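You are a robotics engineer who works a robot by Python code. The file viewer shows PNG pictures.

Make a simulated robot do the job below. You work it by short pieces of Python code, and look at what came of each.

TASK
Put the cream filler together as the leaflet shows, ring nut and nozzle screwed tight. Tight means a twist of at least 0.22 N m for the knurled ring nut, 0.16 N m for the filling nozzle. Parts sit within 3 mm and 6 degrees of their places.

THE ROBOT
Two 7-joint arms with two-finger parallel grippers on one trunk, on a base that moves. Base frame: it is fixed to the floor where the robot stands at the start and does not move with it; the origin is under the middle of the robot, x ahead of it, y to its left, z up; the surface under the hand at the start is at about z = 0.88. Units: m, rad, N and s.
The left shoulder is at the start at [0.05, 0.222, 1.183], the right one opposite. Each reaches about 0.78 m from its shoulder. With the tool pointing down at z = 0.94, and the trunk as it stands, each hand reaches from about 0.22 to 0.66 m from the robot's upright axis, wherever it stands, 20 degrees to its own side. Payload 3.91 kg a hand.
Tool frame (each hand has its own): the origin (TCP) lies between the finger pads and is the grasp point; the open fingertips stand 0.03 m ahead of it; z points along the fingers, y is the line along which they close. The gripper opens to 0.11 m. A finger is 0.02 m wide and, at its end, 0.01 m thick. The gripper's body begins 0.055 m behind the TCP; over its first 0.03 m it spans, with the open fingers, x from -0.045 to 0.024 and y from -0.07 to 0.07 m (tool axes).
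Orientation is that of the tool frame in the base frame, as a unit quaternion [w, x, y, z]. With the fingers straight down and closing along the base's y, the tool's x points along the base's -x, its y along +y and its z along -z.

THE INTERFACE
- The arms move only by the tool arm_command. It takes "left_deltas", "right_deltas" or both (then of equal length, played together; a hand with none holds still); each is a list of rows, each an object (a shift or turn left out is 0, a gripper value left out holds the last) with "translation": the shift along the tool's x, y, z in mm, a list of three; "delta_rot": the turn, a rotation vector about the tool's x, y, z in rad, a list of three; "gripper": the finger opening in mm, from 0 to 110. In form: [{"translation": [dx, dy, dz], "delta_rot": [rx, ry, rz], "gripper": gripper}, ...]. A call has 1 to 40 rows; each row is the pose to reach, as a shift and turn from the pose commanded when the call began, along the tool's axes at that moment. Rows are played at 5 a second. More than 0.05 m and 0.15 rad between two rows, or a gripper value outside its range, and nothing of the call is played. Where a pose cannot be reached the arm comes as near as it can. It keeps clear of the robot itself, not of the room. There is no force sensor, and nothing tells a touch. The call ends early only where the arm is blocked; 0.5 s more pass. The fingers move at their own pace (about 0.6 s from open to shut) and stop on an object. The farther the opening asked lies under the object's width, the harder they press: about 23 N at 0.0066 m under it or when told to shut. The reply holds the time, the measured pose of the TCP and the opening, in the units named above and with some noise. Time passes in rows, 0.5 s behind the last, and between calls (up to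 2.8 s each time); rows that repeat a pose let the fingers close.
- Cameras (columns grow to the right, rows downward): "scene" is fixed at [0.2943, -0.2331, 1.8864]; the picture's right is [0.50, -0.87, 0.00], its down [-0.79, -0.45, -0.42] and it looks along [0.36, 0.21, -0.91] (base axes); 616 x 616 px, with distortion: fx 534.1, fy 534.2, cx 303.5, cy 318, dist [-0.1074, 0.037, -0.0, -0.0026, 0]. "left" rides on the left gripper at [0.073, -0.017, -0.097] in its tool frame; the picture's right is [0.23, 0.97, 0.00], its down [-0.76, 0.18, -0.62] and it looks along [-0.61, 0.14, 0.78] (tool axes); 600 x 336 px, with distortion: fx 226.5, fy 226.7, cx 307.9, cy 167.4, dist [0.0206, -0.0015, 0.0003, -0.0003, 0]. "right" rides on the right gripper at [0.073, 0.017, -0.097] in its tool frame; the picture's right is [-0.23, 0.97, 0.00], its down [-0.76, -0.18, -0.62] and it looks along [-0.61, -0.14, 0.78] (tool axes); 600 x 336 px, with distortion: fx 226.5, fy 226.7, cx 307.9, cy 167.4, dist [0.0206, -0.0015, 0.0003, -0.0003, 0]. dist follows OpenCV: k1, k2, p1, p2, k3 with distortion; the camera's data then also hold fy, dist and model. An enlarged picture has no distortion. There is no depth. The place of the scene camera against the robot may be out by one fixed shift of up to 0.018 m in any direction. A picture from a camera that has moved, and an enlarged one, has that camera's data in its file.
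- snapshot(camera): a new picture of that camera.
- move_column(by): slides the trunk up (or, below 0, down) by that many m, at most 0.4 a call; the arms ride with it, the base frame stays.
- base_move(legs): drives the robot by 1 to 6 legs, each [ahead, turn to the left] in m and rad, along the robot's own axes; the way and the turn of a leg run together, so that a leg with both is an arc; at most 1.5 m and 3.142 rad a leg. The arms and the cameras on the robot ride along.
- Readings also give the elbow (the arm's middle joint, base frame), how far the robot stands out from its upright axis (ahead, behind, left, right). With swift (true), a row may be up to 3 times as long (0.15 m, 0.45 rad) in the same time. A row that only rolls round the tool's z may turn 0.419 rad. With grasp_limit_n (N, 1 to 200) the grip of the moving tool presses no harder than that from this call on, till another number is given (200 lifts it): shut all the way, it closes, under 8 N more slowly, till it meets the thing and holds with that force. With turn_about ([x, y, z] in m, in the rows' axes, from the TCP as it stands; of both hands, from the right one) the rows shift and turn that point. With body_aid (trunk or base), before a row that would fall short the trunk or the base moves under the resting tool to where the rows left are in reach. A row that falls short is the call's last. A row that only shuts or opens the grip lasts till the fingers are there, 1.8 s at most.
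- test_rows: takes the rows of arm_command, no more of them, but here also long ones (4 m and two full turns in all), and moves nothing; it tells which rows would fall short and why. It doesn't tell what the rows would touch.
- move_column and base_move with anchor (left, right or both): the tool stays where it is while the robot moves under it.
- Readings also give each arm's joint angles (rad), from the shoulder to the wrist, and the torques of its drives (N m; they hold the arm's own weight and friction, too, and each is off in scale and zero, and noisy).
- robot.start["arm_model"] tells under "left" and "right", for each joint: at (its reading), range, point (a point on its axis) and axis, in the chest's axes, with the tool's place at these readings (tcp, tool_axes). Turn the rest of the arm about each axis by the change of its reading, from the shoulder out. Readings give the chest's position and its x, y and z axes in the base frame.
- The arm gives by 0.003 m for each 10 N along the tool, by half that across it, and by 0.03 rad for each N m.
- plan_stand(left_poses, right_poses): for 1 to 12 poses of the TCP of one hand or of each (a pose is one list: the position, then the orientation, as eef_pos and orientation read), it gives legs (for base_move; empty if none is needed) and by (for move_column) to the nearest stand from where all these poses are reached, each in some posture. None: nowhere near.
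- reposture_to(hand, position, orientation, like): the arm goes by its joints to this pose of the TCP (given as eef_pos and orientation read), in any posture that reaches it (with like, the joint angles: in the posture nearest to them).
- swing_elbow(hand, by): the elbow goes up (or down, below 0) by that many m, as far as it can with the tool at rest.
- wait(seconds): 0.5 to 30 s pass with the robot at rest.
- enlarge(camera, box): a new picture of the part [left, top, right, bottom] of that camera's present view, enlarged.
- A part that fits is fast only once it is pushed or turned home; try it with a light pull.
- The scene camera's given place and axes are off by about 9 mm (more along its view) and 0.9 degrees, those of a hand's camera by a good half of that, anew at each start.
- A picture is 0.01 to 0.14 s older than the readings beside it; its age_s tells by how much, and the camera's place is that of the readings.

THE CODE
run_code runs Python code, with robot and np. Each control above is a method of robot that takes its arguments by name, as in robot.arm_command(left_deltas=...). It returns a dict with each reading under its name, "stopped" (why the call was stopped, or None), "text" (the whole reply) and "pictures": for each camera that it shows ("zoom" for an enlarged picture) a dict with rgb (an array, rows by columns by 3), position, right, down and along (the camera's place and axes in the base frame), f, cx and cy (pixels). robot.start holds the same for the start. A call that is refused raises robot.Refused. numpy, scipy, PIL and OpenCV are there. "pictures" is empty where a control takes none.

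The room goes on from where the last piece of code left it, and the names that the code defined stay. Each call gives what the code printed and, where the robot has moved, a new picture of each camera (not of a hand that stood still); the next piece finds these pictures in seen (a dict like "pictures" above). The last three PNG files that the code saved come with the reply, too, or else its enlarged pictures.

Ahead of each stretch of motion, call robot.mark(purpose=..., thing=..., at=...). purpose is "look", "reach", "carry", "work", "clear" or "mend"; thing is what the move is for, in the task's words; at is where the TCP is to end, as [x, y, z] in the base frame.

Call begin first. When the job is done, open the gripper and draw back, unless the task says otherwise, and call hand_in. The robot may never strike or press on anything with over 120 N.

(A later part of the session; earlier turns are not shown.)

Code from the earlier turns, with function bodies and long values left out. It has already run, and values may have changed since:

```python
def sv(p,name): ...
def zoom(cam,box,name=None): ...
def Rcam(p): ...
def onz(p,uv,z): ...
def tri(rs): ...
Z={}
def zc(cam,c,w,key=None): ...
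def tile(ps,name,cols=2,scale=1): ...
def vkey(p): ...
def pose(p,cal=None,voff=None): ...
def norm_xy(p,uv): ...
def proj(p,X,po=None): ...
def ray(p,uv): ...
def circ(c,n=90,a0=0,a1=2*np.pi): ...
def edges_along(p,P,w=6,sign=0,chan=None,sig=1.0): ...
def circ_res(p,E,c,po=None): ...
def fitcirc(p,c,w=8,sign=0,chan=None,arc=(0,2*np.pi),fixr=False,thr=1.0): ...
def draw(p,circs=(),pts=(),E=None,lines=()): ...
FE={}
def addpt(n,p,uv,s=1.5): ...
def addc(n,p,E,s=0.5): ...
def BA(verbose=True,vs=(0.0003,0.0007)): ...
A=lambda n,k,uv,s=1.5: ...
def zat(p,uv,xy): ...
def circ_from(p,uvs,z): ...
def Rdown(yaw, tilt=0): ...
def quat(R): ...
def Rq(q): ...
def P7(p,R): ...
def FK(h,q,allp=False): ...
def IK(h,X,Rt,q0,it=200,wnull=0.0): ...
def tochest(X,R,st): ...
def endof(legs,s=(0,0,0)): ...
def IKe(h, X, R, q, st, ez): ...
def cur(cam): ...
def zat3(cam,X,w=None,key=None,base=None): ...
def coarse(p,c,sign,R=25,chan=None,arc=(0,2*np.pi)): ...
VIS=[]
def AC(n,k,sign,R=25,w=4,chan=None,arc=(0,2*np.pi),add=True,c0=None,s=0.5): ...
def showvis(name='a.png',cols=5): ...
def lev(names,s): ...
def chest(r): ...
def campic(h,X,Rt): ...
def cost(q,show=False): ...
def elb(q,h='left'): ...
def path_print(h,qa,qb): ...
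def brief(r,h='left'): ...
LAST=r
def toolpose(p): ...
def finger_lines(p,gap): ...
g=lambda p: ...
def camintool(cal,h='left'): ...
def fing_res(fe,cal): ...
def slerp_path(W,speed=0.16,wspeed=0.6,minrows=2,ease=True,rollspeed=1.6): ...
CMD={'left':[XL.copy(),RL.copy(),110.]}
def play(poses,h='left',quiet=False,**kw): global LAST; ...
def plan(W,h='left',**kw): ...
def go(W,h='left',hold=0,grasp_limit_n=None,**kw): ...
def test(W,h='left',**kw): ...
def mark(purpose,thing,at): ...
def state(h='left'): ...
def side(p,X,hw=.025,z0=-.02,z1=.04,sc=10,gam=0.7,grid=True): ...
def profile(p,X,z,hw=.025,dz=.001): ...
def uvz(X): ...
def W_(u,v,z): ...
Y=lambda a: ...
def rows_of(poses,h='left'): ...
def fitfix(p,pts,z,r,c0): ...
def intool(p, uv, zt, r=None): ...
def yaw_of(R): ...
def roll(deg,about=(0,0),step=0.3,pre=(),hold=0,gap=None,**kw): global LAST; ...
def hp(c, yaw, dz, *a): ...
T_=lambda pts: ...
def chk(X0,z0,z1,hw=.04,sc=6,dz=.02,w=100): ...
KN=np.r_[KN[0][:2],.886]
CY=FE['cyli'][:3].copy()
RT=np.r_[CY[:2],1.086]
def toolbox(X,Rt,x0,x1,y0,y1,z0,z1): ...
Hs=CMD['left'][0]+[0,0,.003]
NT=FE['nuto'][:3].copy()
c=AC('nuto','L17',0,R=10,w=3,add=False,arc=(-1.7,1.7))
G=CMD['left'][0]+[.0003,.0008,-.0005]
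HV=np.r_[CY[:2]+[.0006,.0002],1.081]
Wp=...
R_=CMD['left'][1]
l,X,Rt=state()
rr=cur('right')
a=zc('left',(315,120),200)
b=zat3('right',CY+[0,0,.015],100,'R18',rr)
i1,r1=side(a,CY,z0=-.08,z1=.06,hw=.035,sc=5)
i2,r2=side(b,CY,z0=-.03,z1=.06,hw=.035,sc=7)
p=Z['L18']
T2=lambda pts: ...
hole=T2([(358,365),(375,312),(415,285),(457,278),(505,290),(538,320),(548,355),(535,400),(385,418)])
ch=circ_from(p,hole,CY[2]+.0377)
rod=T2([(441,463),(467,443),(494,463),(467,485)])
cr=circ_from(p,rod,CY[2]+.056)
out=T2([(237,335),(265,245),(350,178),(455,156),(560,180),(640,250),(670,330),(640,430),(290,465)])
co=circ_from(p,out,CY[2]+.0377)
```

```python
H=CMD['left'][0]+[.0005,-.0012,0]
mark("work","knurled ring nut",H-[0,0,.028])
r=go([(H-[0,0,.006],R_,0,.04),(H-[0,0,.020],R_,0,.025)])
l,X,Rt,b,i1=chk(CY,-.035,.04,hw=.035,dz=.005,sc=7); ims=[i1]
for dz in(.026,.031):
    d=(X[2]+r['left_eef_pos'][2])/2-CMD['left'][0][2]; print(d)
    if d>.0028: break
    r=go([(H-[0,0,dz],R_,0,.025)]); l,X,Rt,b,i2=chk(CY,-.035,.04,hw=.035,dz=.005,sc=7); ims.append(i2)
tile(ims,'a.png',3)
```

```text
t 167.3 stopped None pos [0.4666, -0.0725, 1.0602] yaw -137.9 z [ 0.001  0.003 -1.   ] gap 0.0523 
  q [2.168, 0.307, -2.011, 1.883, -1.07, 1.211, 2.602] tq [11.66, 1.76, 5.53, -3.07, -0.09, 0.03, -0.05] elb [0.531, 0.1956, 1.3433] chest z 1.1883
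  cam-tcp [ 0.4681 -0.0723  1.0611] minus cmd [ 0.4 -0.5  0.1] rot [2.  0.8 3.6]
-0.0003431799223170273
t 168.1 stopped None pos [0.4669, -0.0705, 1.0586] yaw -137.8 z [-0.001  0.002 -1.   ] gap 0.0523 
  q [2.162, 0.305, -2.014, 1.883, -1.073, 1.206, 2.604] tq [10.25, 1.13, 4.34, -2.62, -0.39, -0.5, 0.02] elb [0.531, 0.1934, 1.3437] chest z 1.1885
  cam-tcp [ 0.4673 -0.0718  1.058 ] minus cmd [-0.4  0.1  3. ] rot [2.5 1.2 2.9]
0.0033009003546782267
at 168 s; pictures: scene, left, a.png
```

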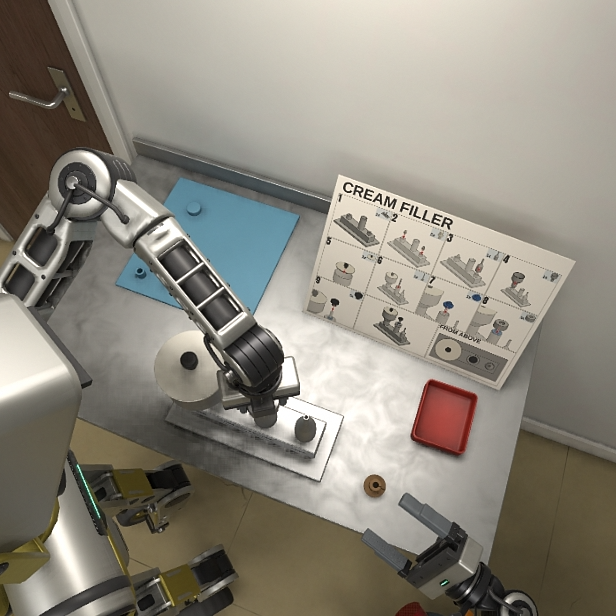

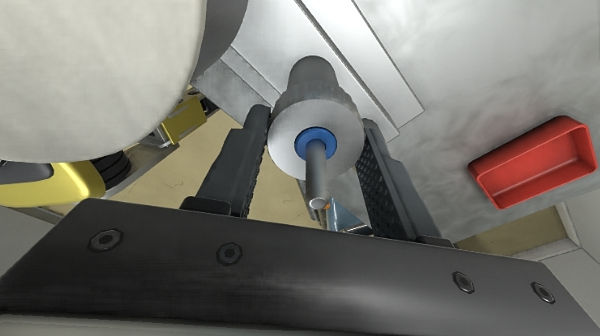

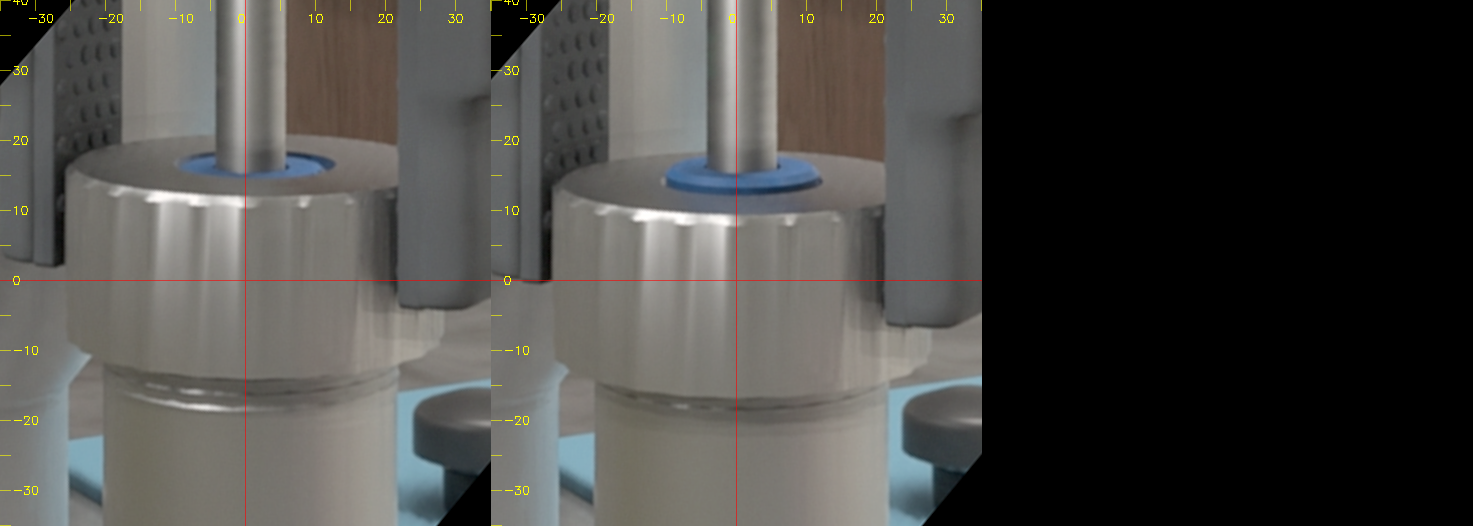

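```python
b0=b
r=roll(150,step=0.28)
l,X,Rt,b1,i1=chk(CY,-.035,.04,hw=.035,dz=.005,sc=7)
tile([ims[-1],i1],'a.png',2)
```

```text
t 170.7 stopped None pos [0.4667, -0.0709, 1.0563] yaw 72.3 z [ 0.004  0.001 -1.   ] gap 0.0523 
  q [1.904, 0.384, -1.735, 1.892, -1.292, 1.445, 0.096] tq [10.86, 0.41, 6.63, -1.8, -0.35, -0.75, -0.04] elb [0.5617, 0.1986, 1.2823] chest z 1.1888
  cam-tcp [ 0.4669 -0.0713  1.0575] minus cmd [-0.7  0.6  2.5] rot [-0.1 -4.2  5.1]
at 171 s; pictures: scene, left, a.png
```

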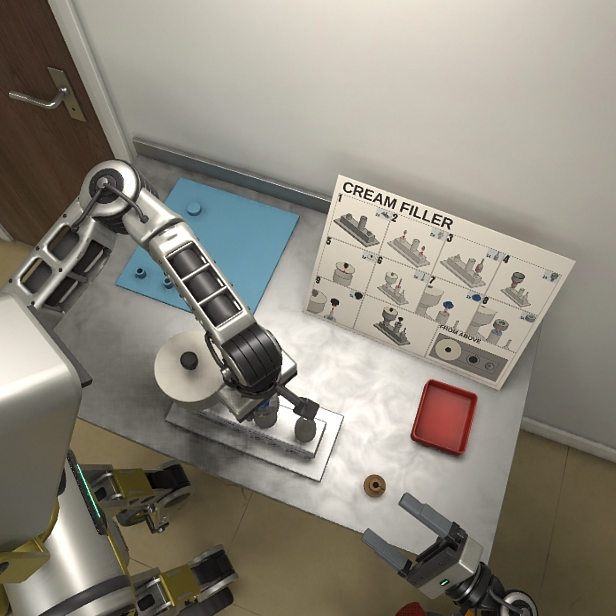

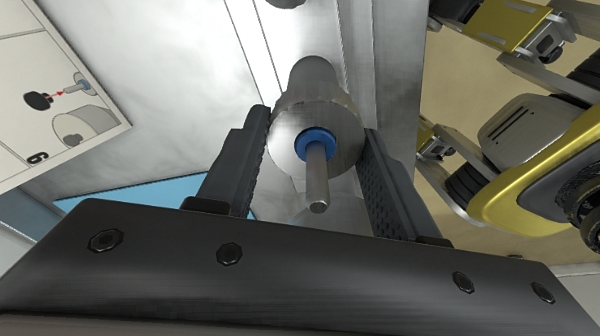

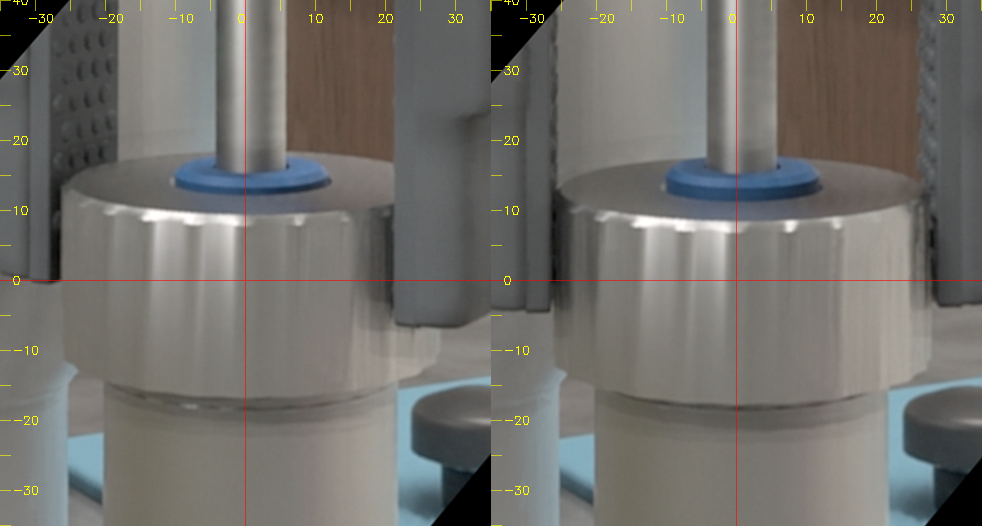

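```python
r=roll(162,step=0.3); TOT=312
l,X,Rt,b2,i2=chk(CY,-.035,.04,hw=.035,dz=.005,sc=7)
def regrip(z,back,press=.001,op=64):
    R_=CMD['left'][1]; Cn=np.array([.4672,-.0712,z])
    play([(Cn,R_,op),(Cn,R_,op)],quiet=True)
    roll(-back,step=0.4); R_=CMD['left'][1]
    play([(Cn,R_,0),(Cn,R_,0),(Cn-[0,0,press],R_,0)],quiet=True); print('gap',LAST['left_finger_gap'])
regrip(1.0562,315)
r=roll(315,step=0.3); TOT+=315
l,X,Rt,b3,i3=chk(CY,-.035,.04,hw=.035,dz=.005,sc=7)
tile([i2,i3],'a.png',2)
```

```text
t 173.2 stopped None pos [0.4664, -0.0709, 1.0558] yaw -90.2 z [-0.003 -0.003 -1.   ] gap 0.0523 
  q [1.735, 0.398, -1.559, 1.89, -1.403, 1.592, -2.709] tq [11.07, 0.69, 5.81, -0.69, -0.18, -0.05, -0.06] elb [0.5723, 0.1977, 1.2354] chest z 1.1903
  cam-tcp [ 0.4671 -0.0708  1.0565] minus cmd [-0.6  1.1  1.5] rot [-3.6  2.2 -2.6]
t 177.2 stopped None pos [0.4668, -0.0711, 1.0554] yaw -135.0 z [ 0.003 -0.003 -1.   ] gap 0.0646 
  q [2.155, 0.311, -2.016, 1.897, -1.093, 1.197, 2.667] tq [11.48, 1.08, 5.15, -2.65, -0.03, 0.06, -0.05] elb [0.5353, 0.1936, 1.3408] chest z 1.1905
gap 0.0533
t 182.8 stopped None pos [0.4665, -0.0718, 1.0534] yaw -90.0 z [ 0.001  0.004 -1.   ] gap 0.0533 
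  q [1.724, 0.394, -1.553, 1.894, -1.414, 1.602, -2.698] tq [12.14, -0.36, 7.54, -0.1, 0.53, -0.11, -0.04] elb [0.5749, 0.1963, 1.2315] chest z 1.1906
  cam-tcp [ 0.4665 -0.071   1.0548] minus cmd [-0.7  0.2 -0.4] rot [ 6.  -2.6  0.2]
at 183 s; pictures: scene, left, a.png
```

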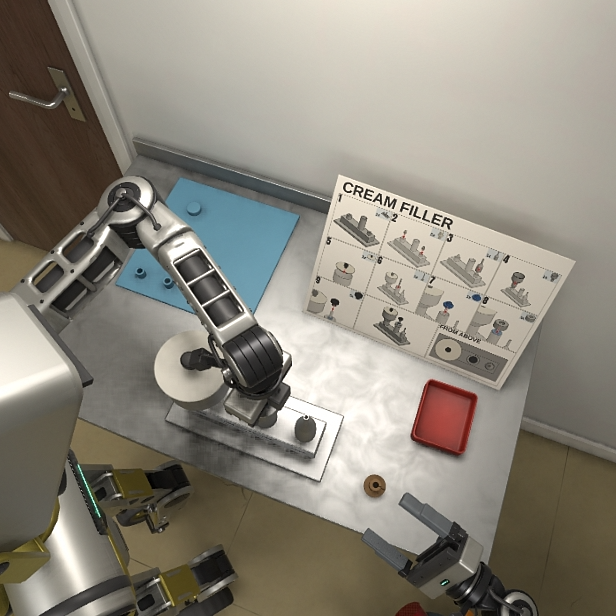

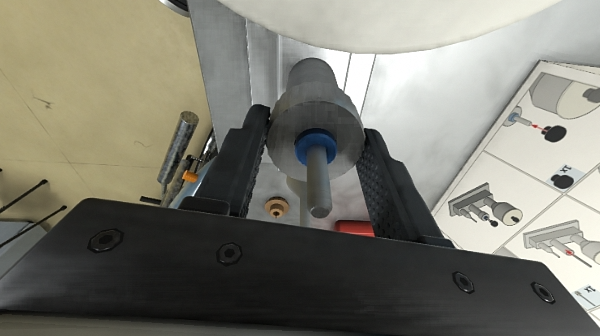

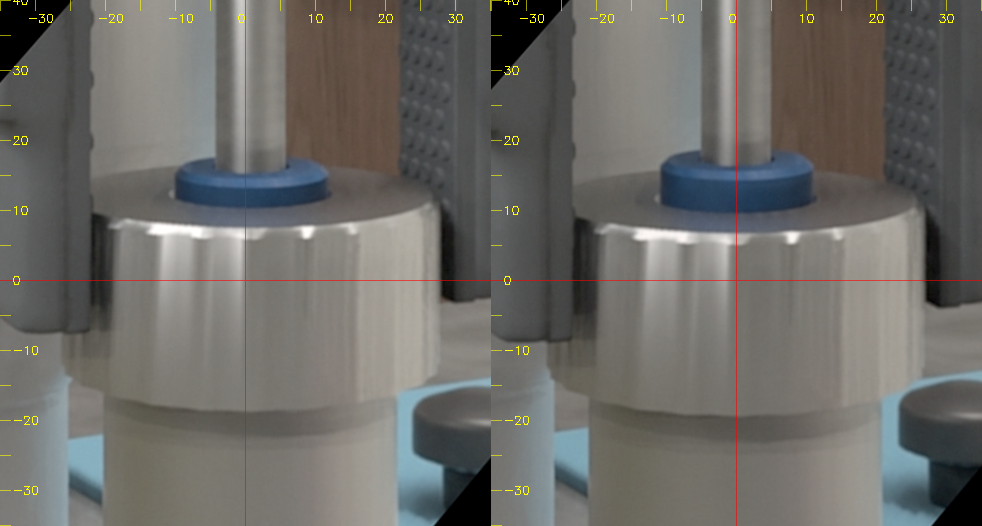

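```python
regrip(1.0545,315)
ims=[i3]
for a_ in(165,75,75):
    r=roll(a_,step=0.28); TOT+=a_
    if r['left_joint torques'][6]<-0.16: break
l,X,Rt,b4,i4=chk(CY,-.035,.04,hw=.035,dz=.005,sc=7); print(TOT)
tile([i3,i4],'a.png',2)
```

```text
t 186.9 stopped None pos [0.4674, -0.0722, 1.0551] yaw -134.7 z [ 0.003 -0.003 -1.   ] gap 0.0644 
  q [2.149, 0.312, -2.009, 1.895, -1.098, 1.201, 2.674] tq [11.06, 1.75, 5.55, -2.09, -0.06, 0.04, -0.01] elb [0.534, 0.193, 1.3368] chest z 1.189
gap 0.052
t 190.9 stopped None pos [0.4668, -0.0713, 1.053] yaw 59.9 z [ 0.001  0.003 -1.   ] gap 0.052 
  q [1.869, 0.389, -1.714, 1.892, -1.314, 1.461, -0.113] tq [11.83, 1.04, 6.37, -1.51, -0.21, 0.12, -0.03] elb [0.5627, 0.1984, 1.2681] chest z 1.1897
t 192.4 stopped None pos [0.4669, -0.0717, 1.0526] yaw -15.1 z [ 0.006  0.001 -1.   ] gap 0.052 
  q [1.798, 0.394, -1.637, 1.895, -1.368, 1.529, -1.403] tq [12.68, -0.56, 7.27, -0.36, 0.59, 0.14, -0.03] elb [0.5727, 0.1967, 1.2527] chest z 1.1895
t 194.0 stopped None pos [0.4671, -0.0716, 1.0527] yaw -90.1 z [ 0.004  0.001 -1.   ] gap 0.052 
  q [1.728, 0.396, -1.56, 1.895, -1.412, 1.593, -2.698] tq [12.15, -0.61, 7.3, -0.29, 0.54, 0.13, -0.02] elb [0.5738, 0.1959, 1.2338] chest z 1.1896
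  cam-tcp [ 0.4663 -0.0718  1.0526] minus cmd [-0.9 -0.6 -0.9] rot [ 0.4 -3.3 -1. ]
942
at 194 s; pictures: scene, a.png
```

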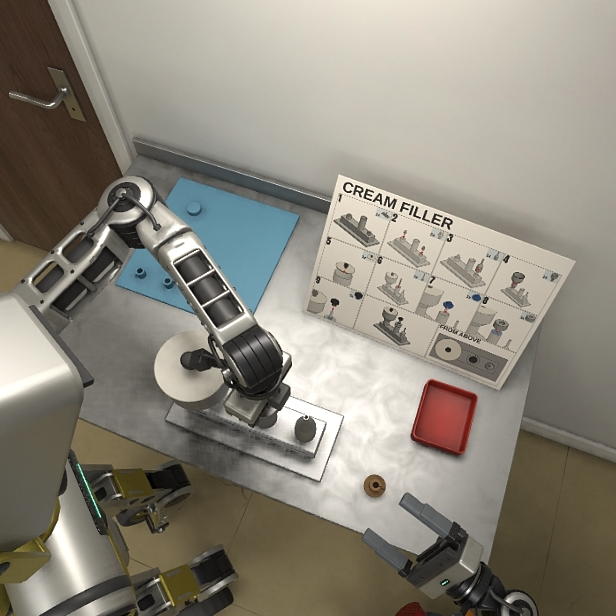

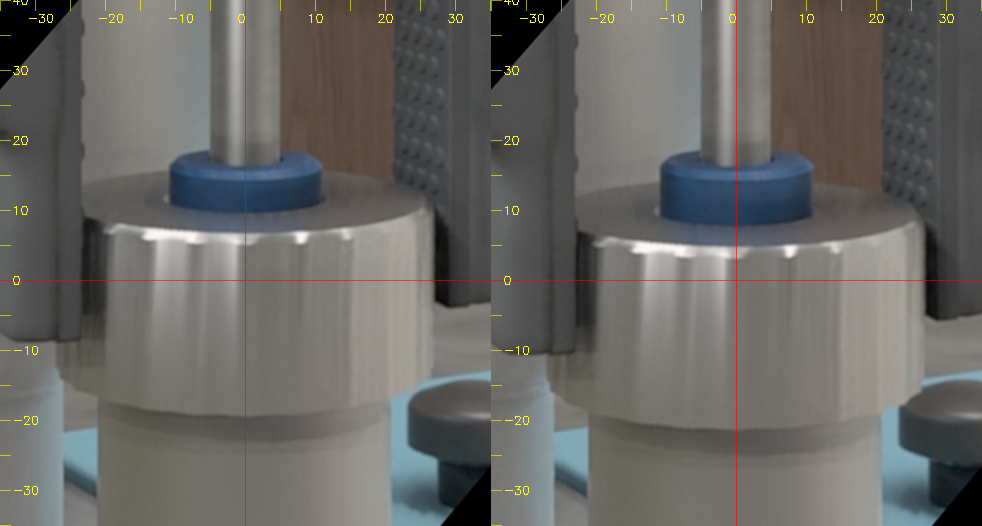

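```python
regrip(1.0528,270,press=.0007)
ls=[]
for a_ in(125,30,22,18,18,18,18):
    r=roll(a_,step=0.28 if a_>50 else .13); TOT+=a_; ls.append(zc('left',(315,118),130)); print(TOT)
    if r['left_joint torques'][6]<-0.34: break
l,X,Rt,b5,i5=chk(CY,-.035,.04,hw=.035,dz=.005,sc=7); print(TOT)
tile([i4,i5],'a.png',2); tile([g(q_) for q_ in ls],'b.png',2)
```

```text
t 197.7 stopped None pos [0.4671, -0.0702, 1.0525] yaw -179.9 z [ 0.    -0.002 -1.   ] gap 0.0645 
  q [2.049, 0.349, -1.906, 1.894, -1.183, 1.292, 1.929] tq [11.99, 0.64, 5.77, -2.26, -0.04, 0.07, -0.04] elb [0.5478, 0.1968, 1.3125] chest z 1.1884
gap 0.0524
t 201.0 stopped None pos [0.4681, -0.0718, 1.0523] yaw 54.9 z [ 0.002  0.001 -1.   ] gap 0.0524 
  q [1.861, 0.389, -1.705, 1.895, -1.325, 1.468, -0.197] tq [11.17, -0.13, 6.99, -1.18, 0.21, -0.38, -0.06] elb [0.5642, 0.1998, 1.27] chest z 1.1905
1067
t 202.6 stopped None pos [0.4669, -0.0714, 1.0519] yaw 25.7 z [ 0.002  0.    -1.   ] gap 0.0528 
  q [1.831, 0.391, -1.677, 1.895, -1.347, 1.492, -0.696] tq [12.05, 0.67, 6.32, -1.3, -0.29, 0.16, -0.4] elb [0.569, 0.1968, 1.2632] chest z 1.1913
1097
  cam-tcp [ 0.4651 -0.0708  1.052 ] minus cmd [-2.1  0.4 -0.1] rot [ 1.   0.6 12.9]
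1097
at 203 s; pictures: scene, left, a.png, b.png
```

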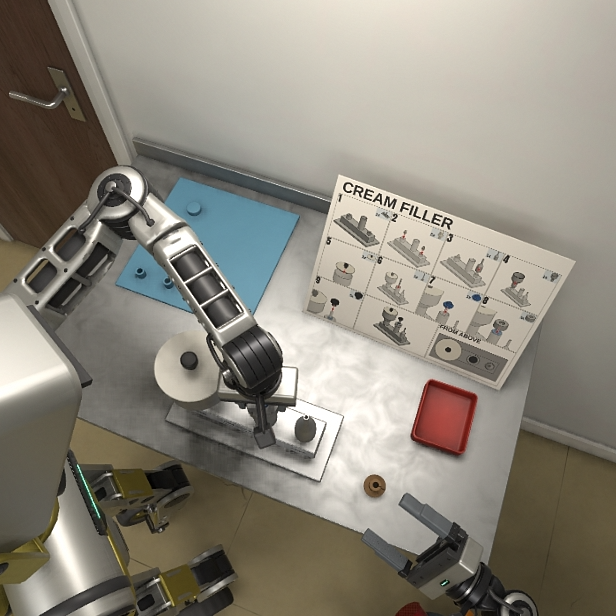

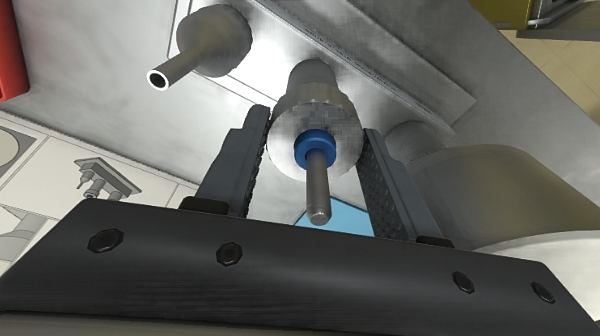

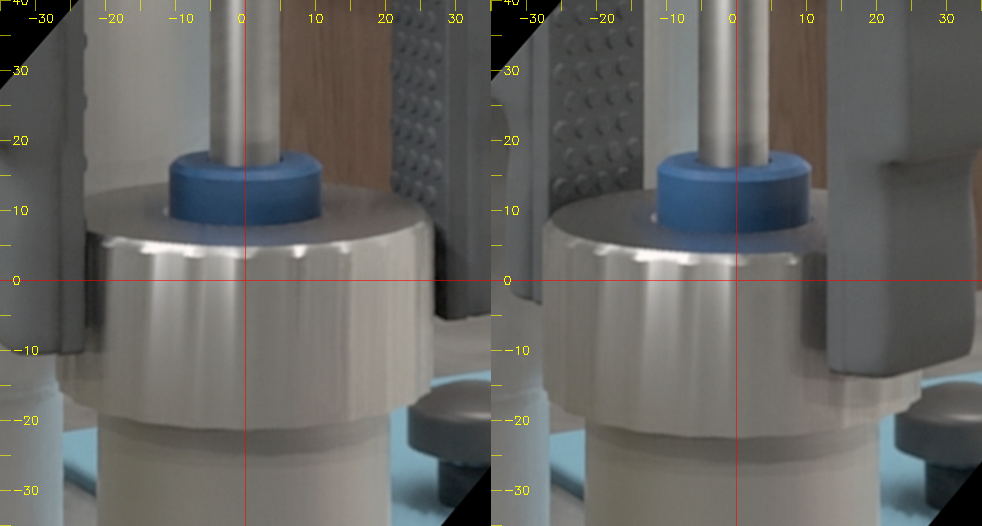

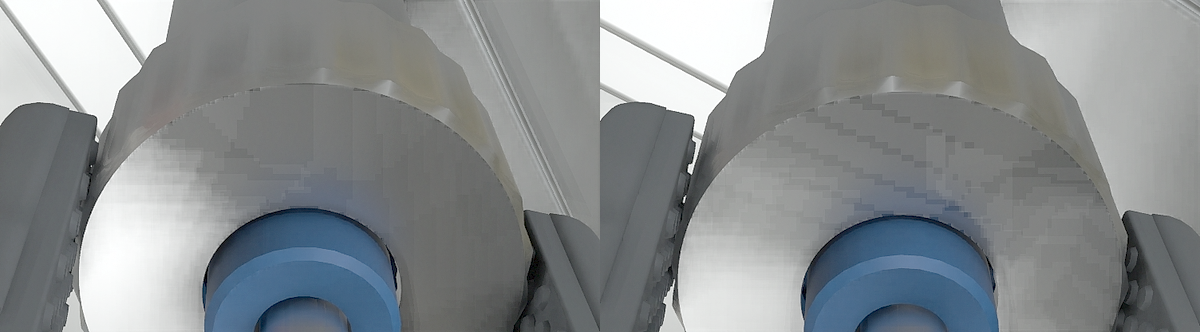

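```python
R_=CMD['left'][1]; Hs=CMD['left'][0].copy()
mark("clear","knurled ring nut",Hs+[0,0,.08])
play([(Hs,R_,63),(Hs,R_,63)],quiet=True)
G=KN+[.0008,0,.0425]; R9=Y(9)
mark("reach","piston knob",G)
Wp=[(Hs+[.002,0,.05],R_,63,.12),(Hs+[.045,.002,.085],Y(22),60),([.595,.06,1.12],Y(14),58),(G+[-.005,-.035,.09],R9,56),(G+[0,0,.04],R9,56,.15),(G,R9,56,.08)]
r=go(Wp,speed=.2); R_=R9
l,X,Rt=state(); s=cur('scene'); rr=cur('right')
a=zat3('left',KN+[0,0,.02],160,'L19',l); print('model',Rt.T@(KN-X)*1000)
b=zat3('right',KN+[0,0,.02],100,'Rk',rr)
tile([draw(g(a),[np.r_[KN+[0,0,.0165],.0188],np.r_[KN+[0,0,.027],.0188]])],'a.png',1,1.5); tile([side(b,KN,z0=-.01,z1=.06,hw=.04,sc=7)[0],zat3('scene',CY+[-.005,.02,.03],130,None,s)],'b.png')
```

```text
t 207.4 stopped None pos [0.6584, 0.2541, 0.9289] yaw 9.1 z [ 0.002  0.    -1.   ] gap 0.0557 
  q [1.548, 1.419, -1.778, 1.859, -1.642, 1.351, -2.019] tq [7.26, 1.28, 6.12, 0.57, -0.12, -0.03, 0.0] elb [0.4794, 0.4711, 1.1813] chest z 1.1886
  cam-tcp [0.6563 0.2527 0.9275] minus cmd [-2.3 -1.  -1. ] rot [-0.1 -0.2  5.1]
model [-1.6809  0.7484 41.5123]
at 207 s; pictures: scene, left, a.png, b.png
```

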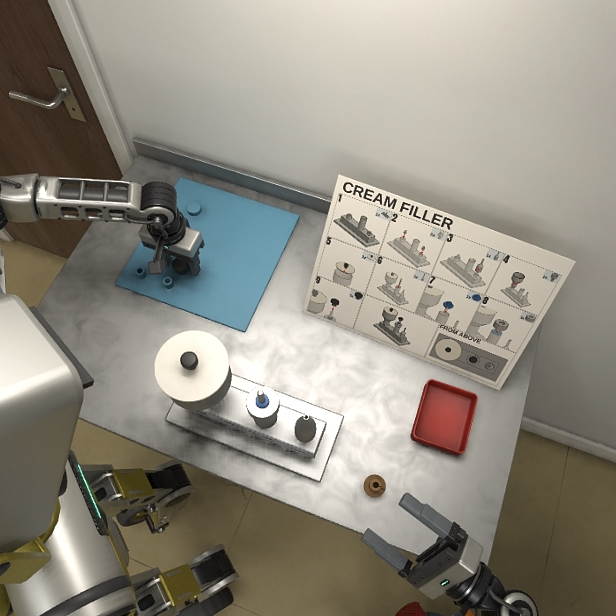

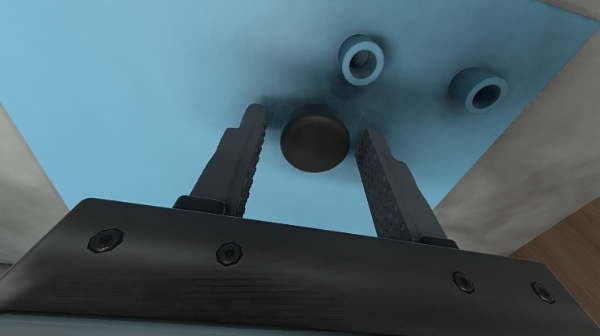

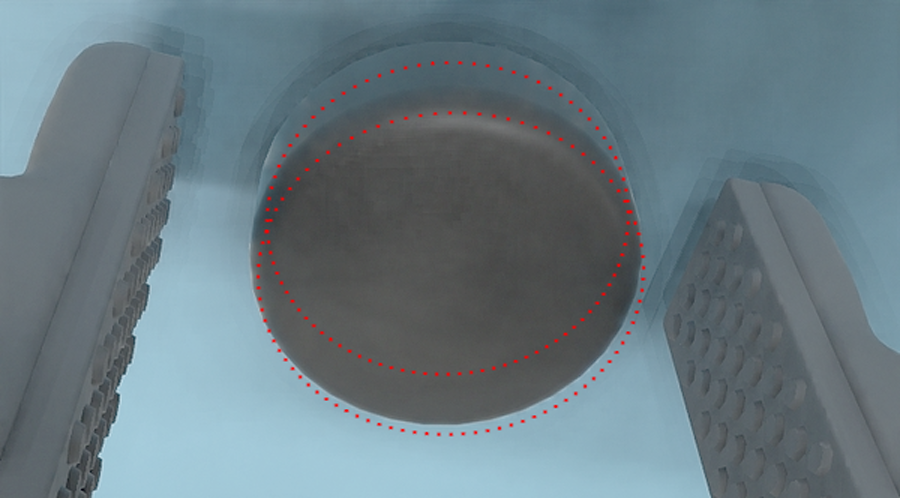

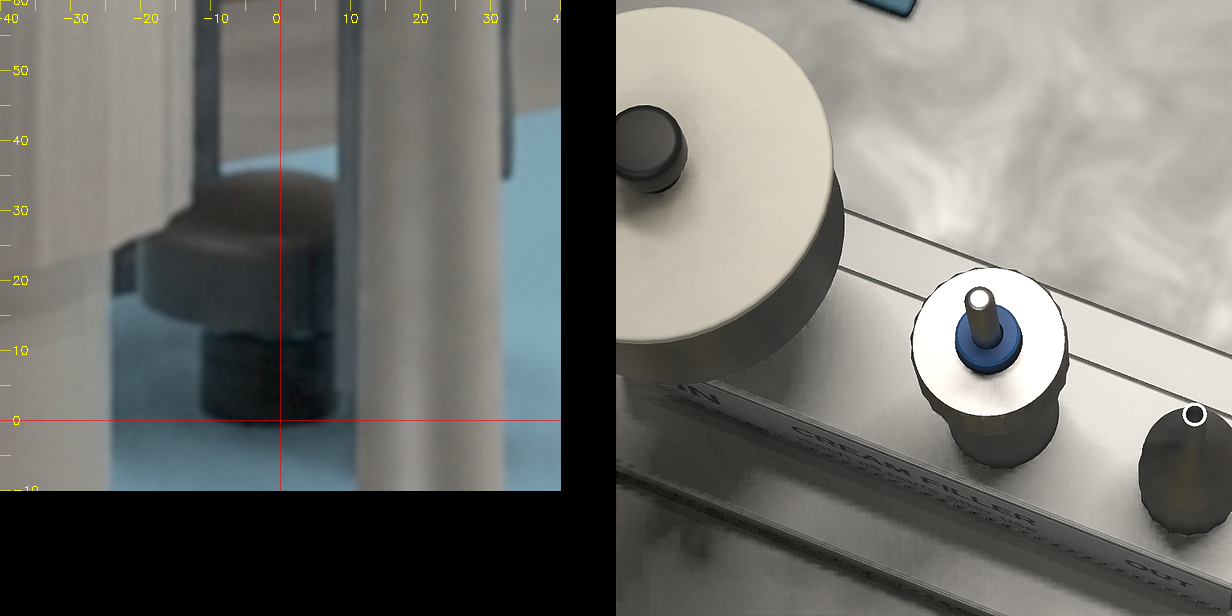

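```python
G=CMD['left'][0]+[0,.0002,0]
play([(G,R_,40),(G,R_,0),(G,R_,0)],quiet=True); print(LAST['left_finger_gap'])
HV=np.r_[CY[:2]+[.0010,.0002],1.136]
mark("carry","piston knob",np.r_[CY[:2],1.112])
Wp=[(G+[0,0,.035],R_,0,.1),(G+[-.015,-.06,.13],R_,0),([.595,.035,1.14],R_,0),(HV+[.05,.012,.018],R_,0),(HV+[.008,.001,.012],R_,0,.12),(HV,R_,0,.05)]
r=go(Wp,speed=.19)
l,X,Rt=state(); rr=cur('right')
a=zc('left',(315,115),170); Z['L20']=a; b=zat3('right',RT+[0,0,.005],100,'R20',rr)
i1,r1=side(a,RT,z0=-.06,z1=.05,hw=.03,sc=6,gam=.5);i2,r2=side(b,RT,z0=-.035,z1=.045,hw=.03,sc=8); print(r1,r2); tile([i1,i2],'a.png'); tile([g(a)],'b.png',1,1.5)
for z in(-.02,-.006,.013,.017,.028): print(z,profile(b,RT,z))
for z in(-.04,-.03,-.022,.022,.028): print('L',z,profile(a,RT,z))
```

```text
0.0362
t 212.8 stopped None pos [0.4674, -0.0716, 1.1342] yaw 9.1 z [ 0.002  0.    -1.   ] gap 0.0362 
  q [1.953, 0.38, -1.545, 1.799, -1.187, 1.651, -1.03] tq [11.74, 1.71, 6.02, -1.81, -0.08, -0.07, 0.0] elb [0.5566, 0.2027, 1.2959] chest z 1.188
  cam-tcp [ 0.4666 -0.0712  1.1353] minus cmd [-0.9 -0.5 -0.7] rot [ 2.1 -1.4  5.2]
[ 0.449  -0.8936  0.    ] [ 0.9357 -0.3528  0.    ]
-0.02 [(np.float64(-5.4), -8.6), (np.float64(-2.7), 10.4), (np.float64(-1.0), -10.7), (np.float64(2.1), 3.6), (np.float64(4.6), -22.8)]
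-0.006 [(np.float64(-5.4), -8.2), (np.float64(-2.7), 13.4), (np.float64(-1.0), -15.8), (np.float64(2.1), 3.9), (np.float64(4.6), -23.9)]
0.013 [(np.float64(-11.6), -47.1), (np.float64(8.8), 8.6), (np.float64(9.5), -10.1)]
0.017 [(np.float64(-14.2), 1.5), (np.float64(-13.5), -1.7), (np.float64(-12.9), 1.4), (np.float64(-11.8), 4.2), (np.float64(-11.2), -7.0), (np.float64(8.8), 9.0), (np.float64(9.5), -8.7), (np.float64(22.3), -1.7)]
0.028 [(np.float64(-21.6), 4.9), (np.float64(-21.0), -2.2), (np.float64(-20.5), 3.3), (np.float64(-19.9), -5.5), (np.float64(0.8), 13.0), (np.float64(23.4), 2.9), (np.float64(24.0), -2.8)]
L -0.04 [(np.float64(-24.7), 54.0), (np.float64(-11.1), -73.6), (np.float64(-10.1), 11.6), (np.float64(-5.6), -14.7), (np.float64(5.2), 30.1), (np.float64(9.7), -14.3), (np.float64(10.7), 60.3), (np.float64(24.4), -59.5), (np.float64(24.9), 20.4)]
L -0.03 [(np.float64(-23.5), -42.5), (np.float64(-22.7), 61.3), (np.float64(-10.0), -60.0), (np.float64(-9.2), 12.1), (np.float64(-5.5), -15.6), (np.float64(4.4), 14.2), (np.float64(8.9), -10.6), (np.float64(9.6), 55.6), (np.float64(22.5), -53.1), (np.float64(23.3), 35.2)]
L -0.022 [(np.float64(-20.9), -19.7), (np.float64(-20.3), 34.3), (np.float64(-7.7), -43.0), (np.float64(-6.9), 8.3), (np.float64(-5.5), -20.2), (np.float64(4.3), 18.0), (np.float64(7.4), 34.6), (np.float64(20.1), -33.4), (np.float64(20.7), 12.6)]
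L 0.022 [(np.float64(-24.4), 3.9), (np.float64(-21.4), -8.1), (np.float64(-19.9), 7.5), (np.float64(18.8), 12.2), (np.float64(19.3), -1.9), (np.float64(19.8), 6.2), (np.float64(24.1), -3.4)]
L 0.028 [(np.float64(-24.4), 3.8), (np.float64(-21.4), -8.8), (np.float64(-20.3), 2.9), (np.float64(-19.8), 4.5), (np.float64(18.8), 10.7), (np.float64(19.9), 5.2), (np.float64(23.8), -2.3), (np.float64(24.4), 1.9)]
at 213 s; pictures: scene, left, a.png, b.png
```

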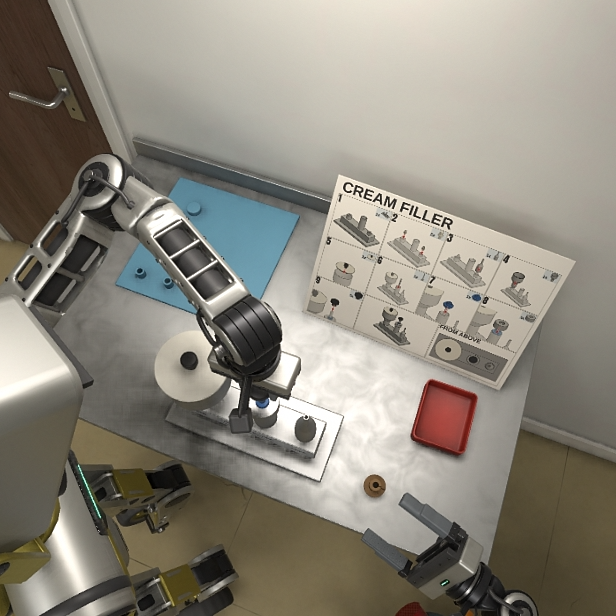

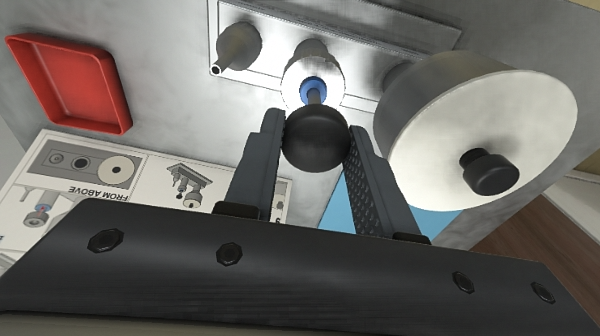

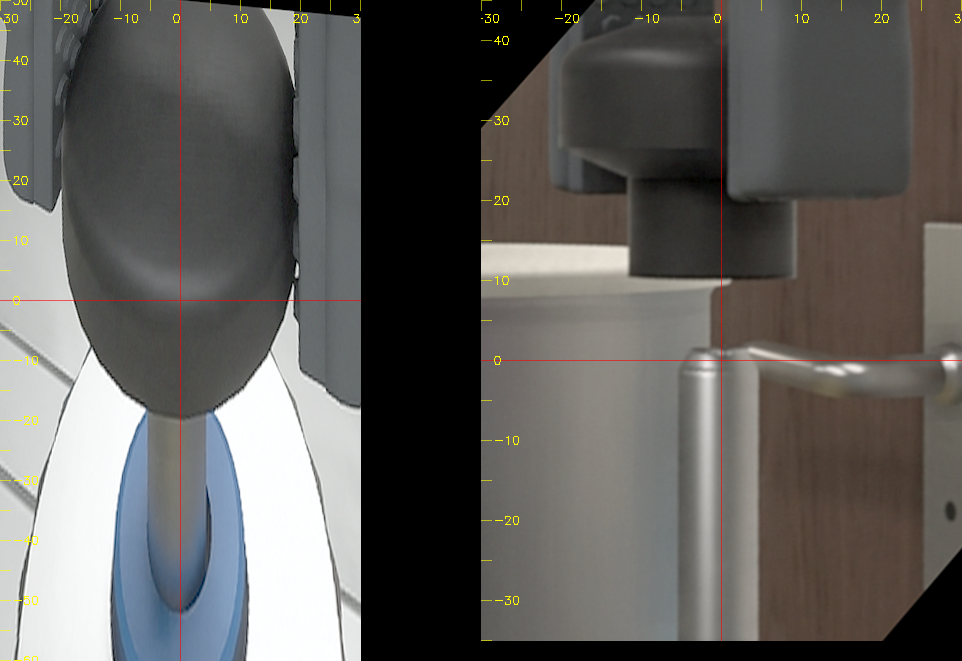

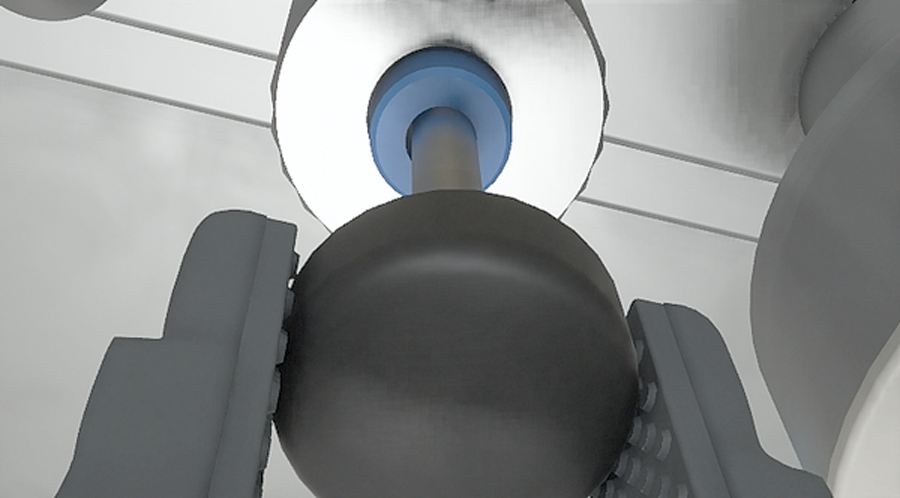

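```python
H=CMD['left'][0]+[.0010,.0009,0]
mark("work","piston knob",H-[0,0,.025])
r=go([(H-[0,0,.005],R_,0,.03),(H-[0,0,.016],R_,0,.02)])
l,X,Rt,b,i1=chk(RT,-.045,.035,hw=.03,dz=-.005,sc=7); ims=[i1]
for dz in(.022,.028,.033):
    d=(X[2]+r['left_eef_pos'][2])/2-CMD['left'][0][2]; print(d)
    if d>.002: break
    r=go([(H-[0,0,dz],R_,0,.02)]); l,X,Rt,b,i2=chk(RT,-.045,.035,hw=.03,dz=-.005,sc=7); ims.append(i2)
tile(ims,'a.png',3)
```

```text
t 214.2 stopped None pos [0.4681, -0.0704, 1.1198] yaw 9.1 z [ 0.002  0.    -1.   ] gap 0.0362 
  q [1.927, 0.391, -1.562, 1.827, -1.216, 1.627, -1.023] tq [11.5, 1.13, 5.87, -1.66, -0.16, -0.08, -0.05] elb [0.561, 0.2043, 1.2884] chest z 1.188
  cam-tcp [ 0.4672 -0.0698  1.12  ] minus cmd [-1.3 -0.  -0. ] rot [ 1.5 -0.8  2.9]
-0.00010129865119590242
t 215.2 stopped None pos [0.4686, -0.0702, 1.1143] yaw 9.1 z [ 0.002  0.    -1.   ] gap 0.0362 
  q [1.918, 0.394, -1.567, 1.836, -1.227, 1.616, -1.018] tq [11.32, 1.18, 5.54, -0.95, 0.25, 0.22, 0.04] elb [0.5618, 0.2021, 1.2824] chest z 1.188
  cam-tcp [ 0.4671 -0.0698  1.1153] minus cmd [-1.5  0.   1.3] rot [-2.8 -1.6  3.7]
0.0008172522189018316
t 216.0 stopped None pos [0.4681, -0.07, 1.113] yaw 9.2 z [ 0.006 -0.004 -1.   ] gap 0.0362 
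  q [1.916, 0.394, -1.569, 1.838, -1.232, 1.616, -1.018] tq [6.54, -0.31, 2.16, 0.11, 0.35, 0.04, 0.04] elb [0.5605, 0.2023, 1.2827] chest z 1.1882
  cam-tcp [ 0.4675 -0.0692  1.115 ] minus cmd [-1.   0.6  7. ] rot [-1.9 -3.9  3.4]
0.006009513042800618
at 216 s; pictures: scene, left, a.png
```

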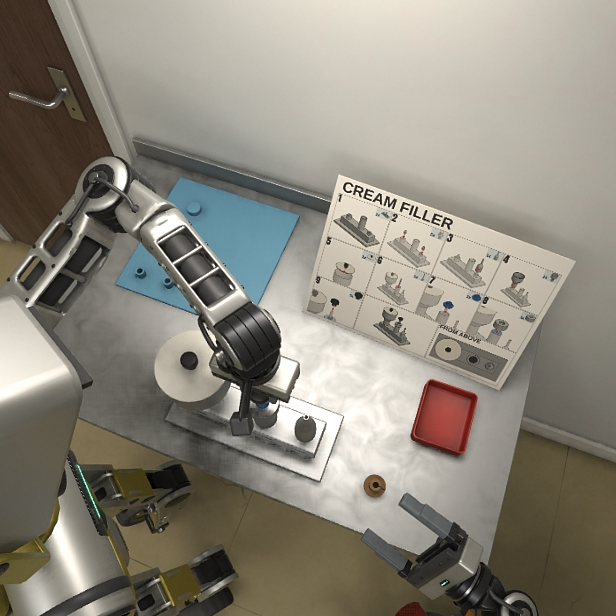

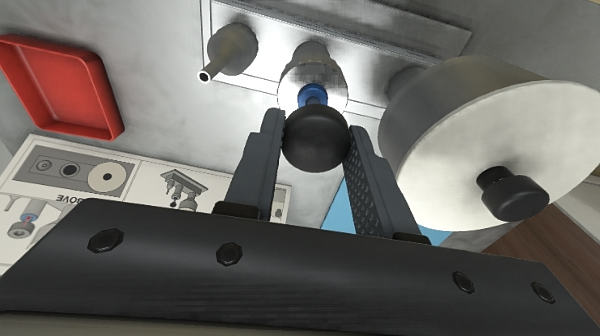

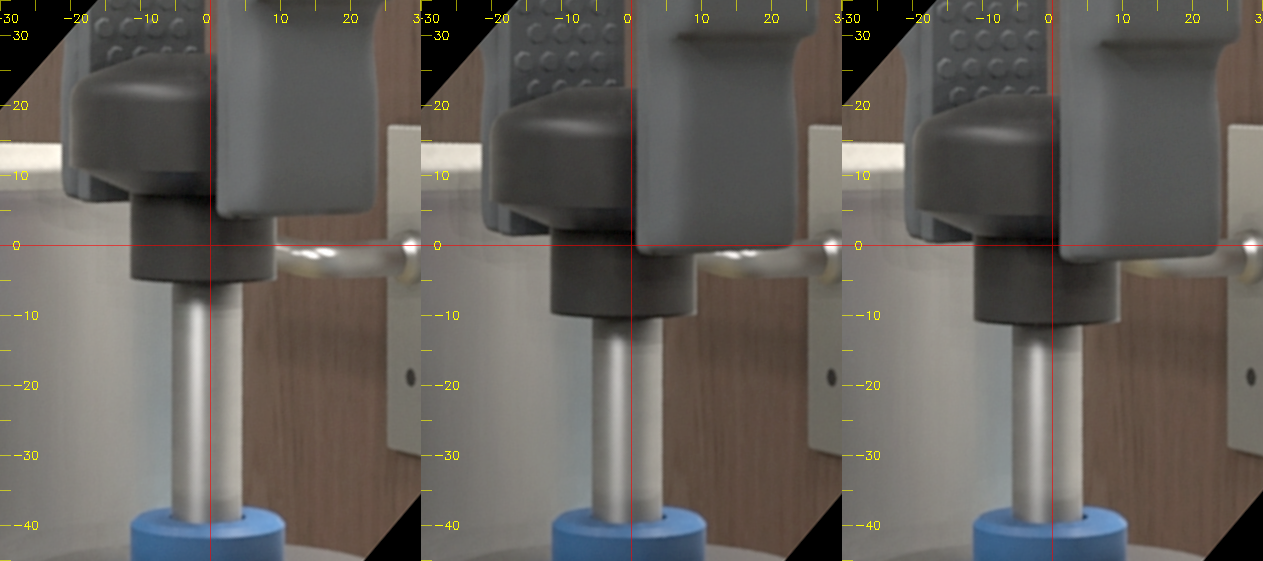

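```python
H3=CMD['left'][0].copy()
r=play([(H3-[0,0,.002],R_,0),(H3-[0,0,.003],R_,0),(H3-[0,0,.003],R_,0)]); l,X,Rt,b,j1=chk(RT,-.045,.04,hw=.03,dz=-.005,sc=7)
r=go([(H3+[0,0,.007],R_,0,.03),(H3+[0,0,.022],R_,0,.025)]); l,X,Rt,b,j2=chk(RT,-.045,.04,hw=.03,dz=-.005,sc=7)
tile([j1,j2],'a.png',2)
```

```text
t 216.7 stopped None pos [0.468, -0.0701, 1.113] yaw 9.2 z [ 0.006 -0.002 -1.   ] gap 0.0362 
  q [1.915, 0.393, -1.569, 1.834, -1.232, 1.616, -1.018] tq [5.9, -1.22, 1.07, 0.08, 0.14, -0.26, 0.01] elb [0.5622, 0.1996, 1.2847] chest z 1.1883
  cam-tcp [ 0.4675 -0.0693  1.1149] minus cmd [-1.1  0.4  9.9] rot [-1.4 -3.9  3.8]
t 218.6 stopped None pos [0.467, -0.0684, 1.1296] yaw 9.2 z [ 0.004 -0.002 -1.   ] gap 0.0362 
  q [1.939, 0.389, -1.543, 1.813, -1.203, 1.648, -1.025] tq [12.3, 0.69, 6.55, -1.81, 0.29, 0.28, -0.01] elb [0.5628, 0.2021, 1.2884] chest z 1.1879
  cam-tcp [ 0.4664 -0.0693  1.1309] minus cmd [-2.2  0.5  0.9] rot [-1.2 -0.7  4.2]
at 219 s; pictures: scene, left, a.png
```

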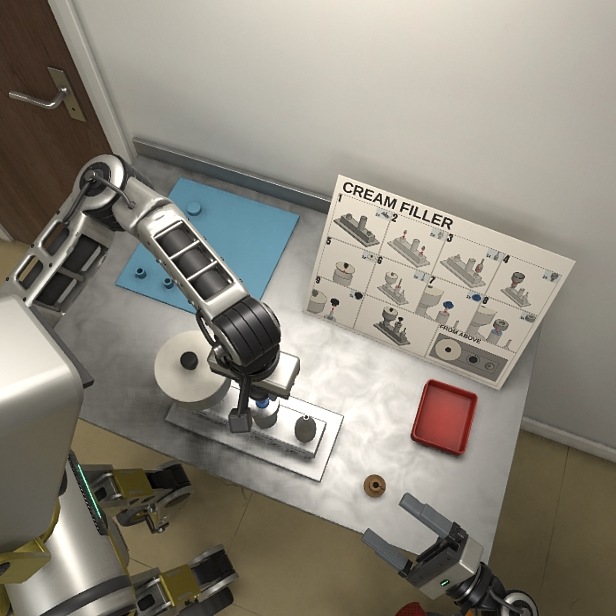

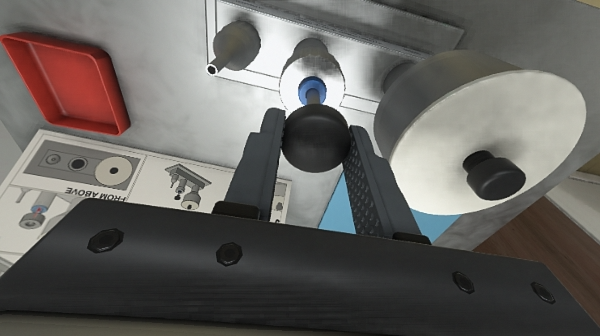

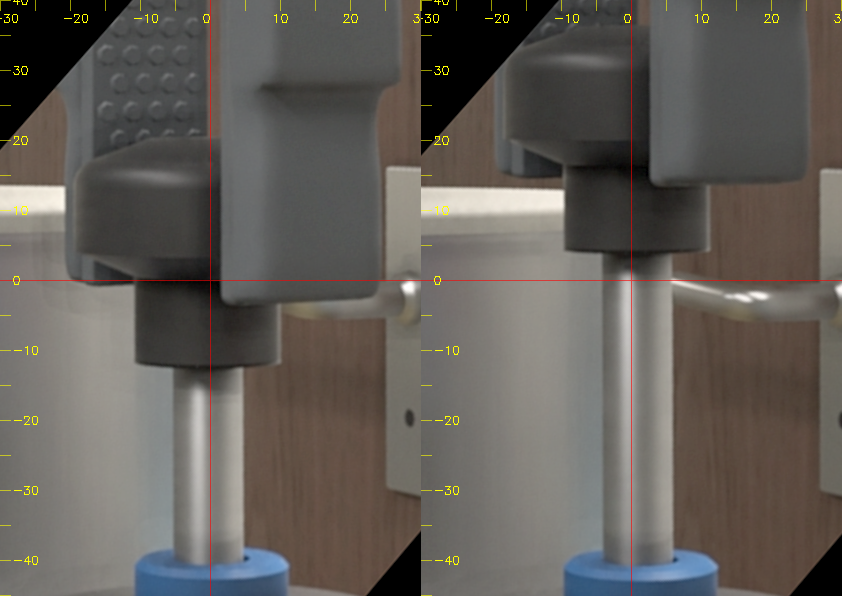

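```python
Hd=H3+[-.0003,-.0003,.003]
r=go([(Hd,R_,0,.035)],hold=1); l,X,Rt,b,j1=chk(RT,-.045,.04,hw=.03,dz=-.005,sc=7)
Hs=Hd+[0,0,.002]; E=np.array([.60,.20,1.20])
mark("clear","piston knob",E)
play([(Hs,R_,54),(Hs,R_,54)],quiet=True)
r=go([(Hs+[0,0,.035],R_,54,.1),(Hs+[.035,.012,.07],R_,70),([.575,.06,1.20],R_,100),(E,R_,110)],speed=.18)
rr=cur('right'); s=cur('scene')
b=zat3('right',CY+[0,0,.01],110,'Rf1',rr); b2=zat3('right',CY+[-.005,.0,-.005],230,'Rf2',rr)
tile([j1,side(b,RT,z0=-.085,z1=.035,hw=.035,sc=5)[0]],'a.png'); tile([side(b2,CY,z0=-.13,z1=.11,hw=.11,sc=4)[0]],'b.png',1)
Z['Sf']=zat3('scene',CY+[-.005,.02,.0],170,None,s); sv(Z['Sf'],'c.png')
```

```text
t 219.8 stopped None pos [0.4677, -0.0706, 1.1142] yaw 9.2 z [ 0.004 -0.006 -1.   ] gap 0.0362 
  q [1.911, 0.396, -1.56, 1.841, -1.237, 1.62, -1.014] tq [9.2, 0.19, 3.94, -0.52, 0.57, 0.33, -0.01] elb [0.5619, 0.2052, 1.2846] chest z 1.188
  cam-tcp [ 0.467  -0.0691  1.1143] minus cmd [-1.2  0.9  3.3] rot [-4.7 -4.3  4.1]
t 223.4 stopped None pos [0.6, 0.1984, 1.2005] yaw 8.8 z [-0.006 -0.002 -1.   ] gap 0.11 
  q [2.178, 1.216, -1.597, 1.871, -1.178, 2.018, -1.73] tq [7.95, -4.94, 5.43, -1.63, -0.13, 0.12, 0.08] elb [0.5016, 0.4388, 1.2593] chest z 1.19
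at 223 s; pictures: scene, left, a.png, b.png, c.png
```

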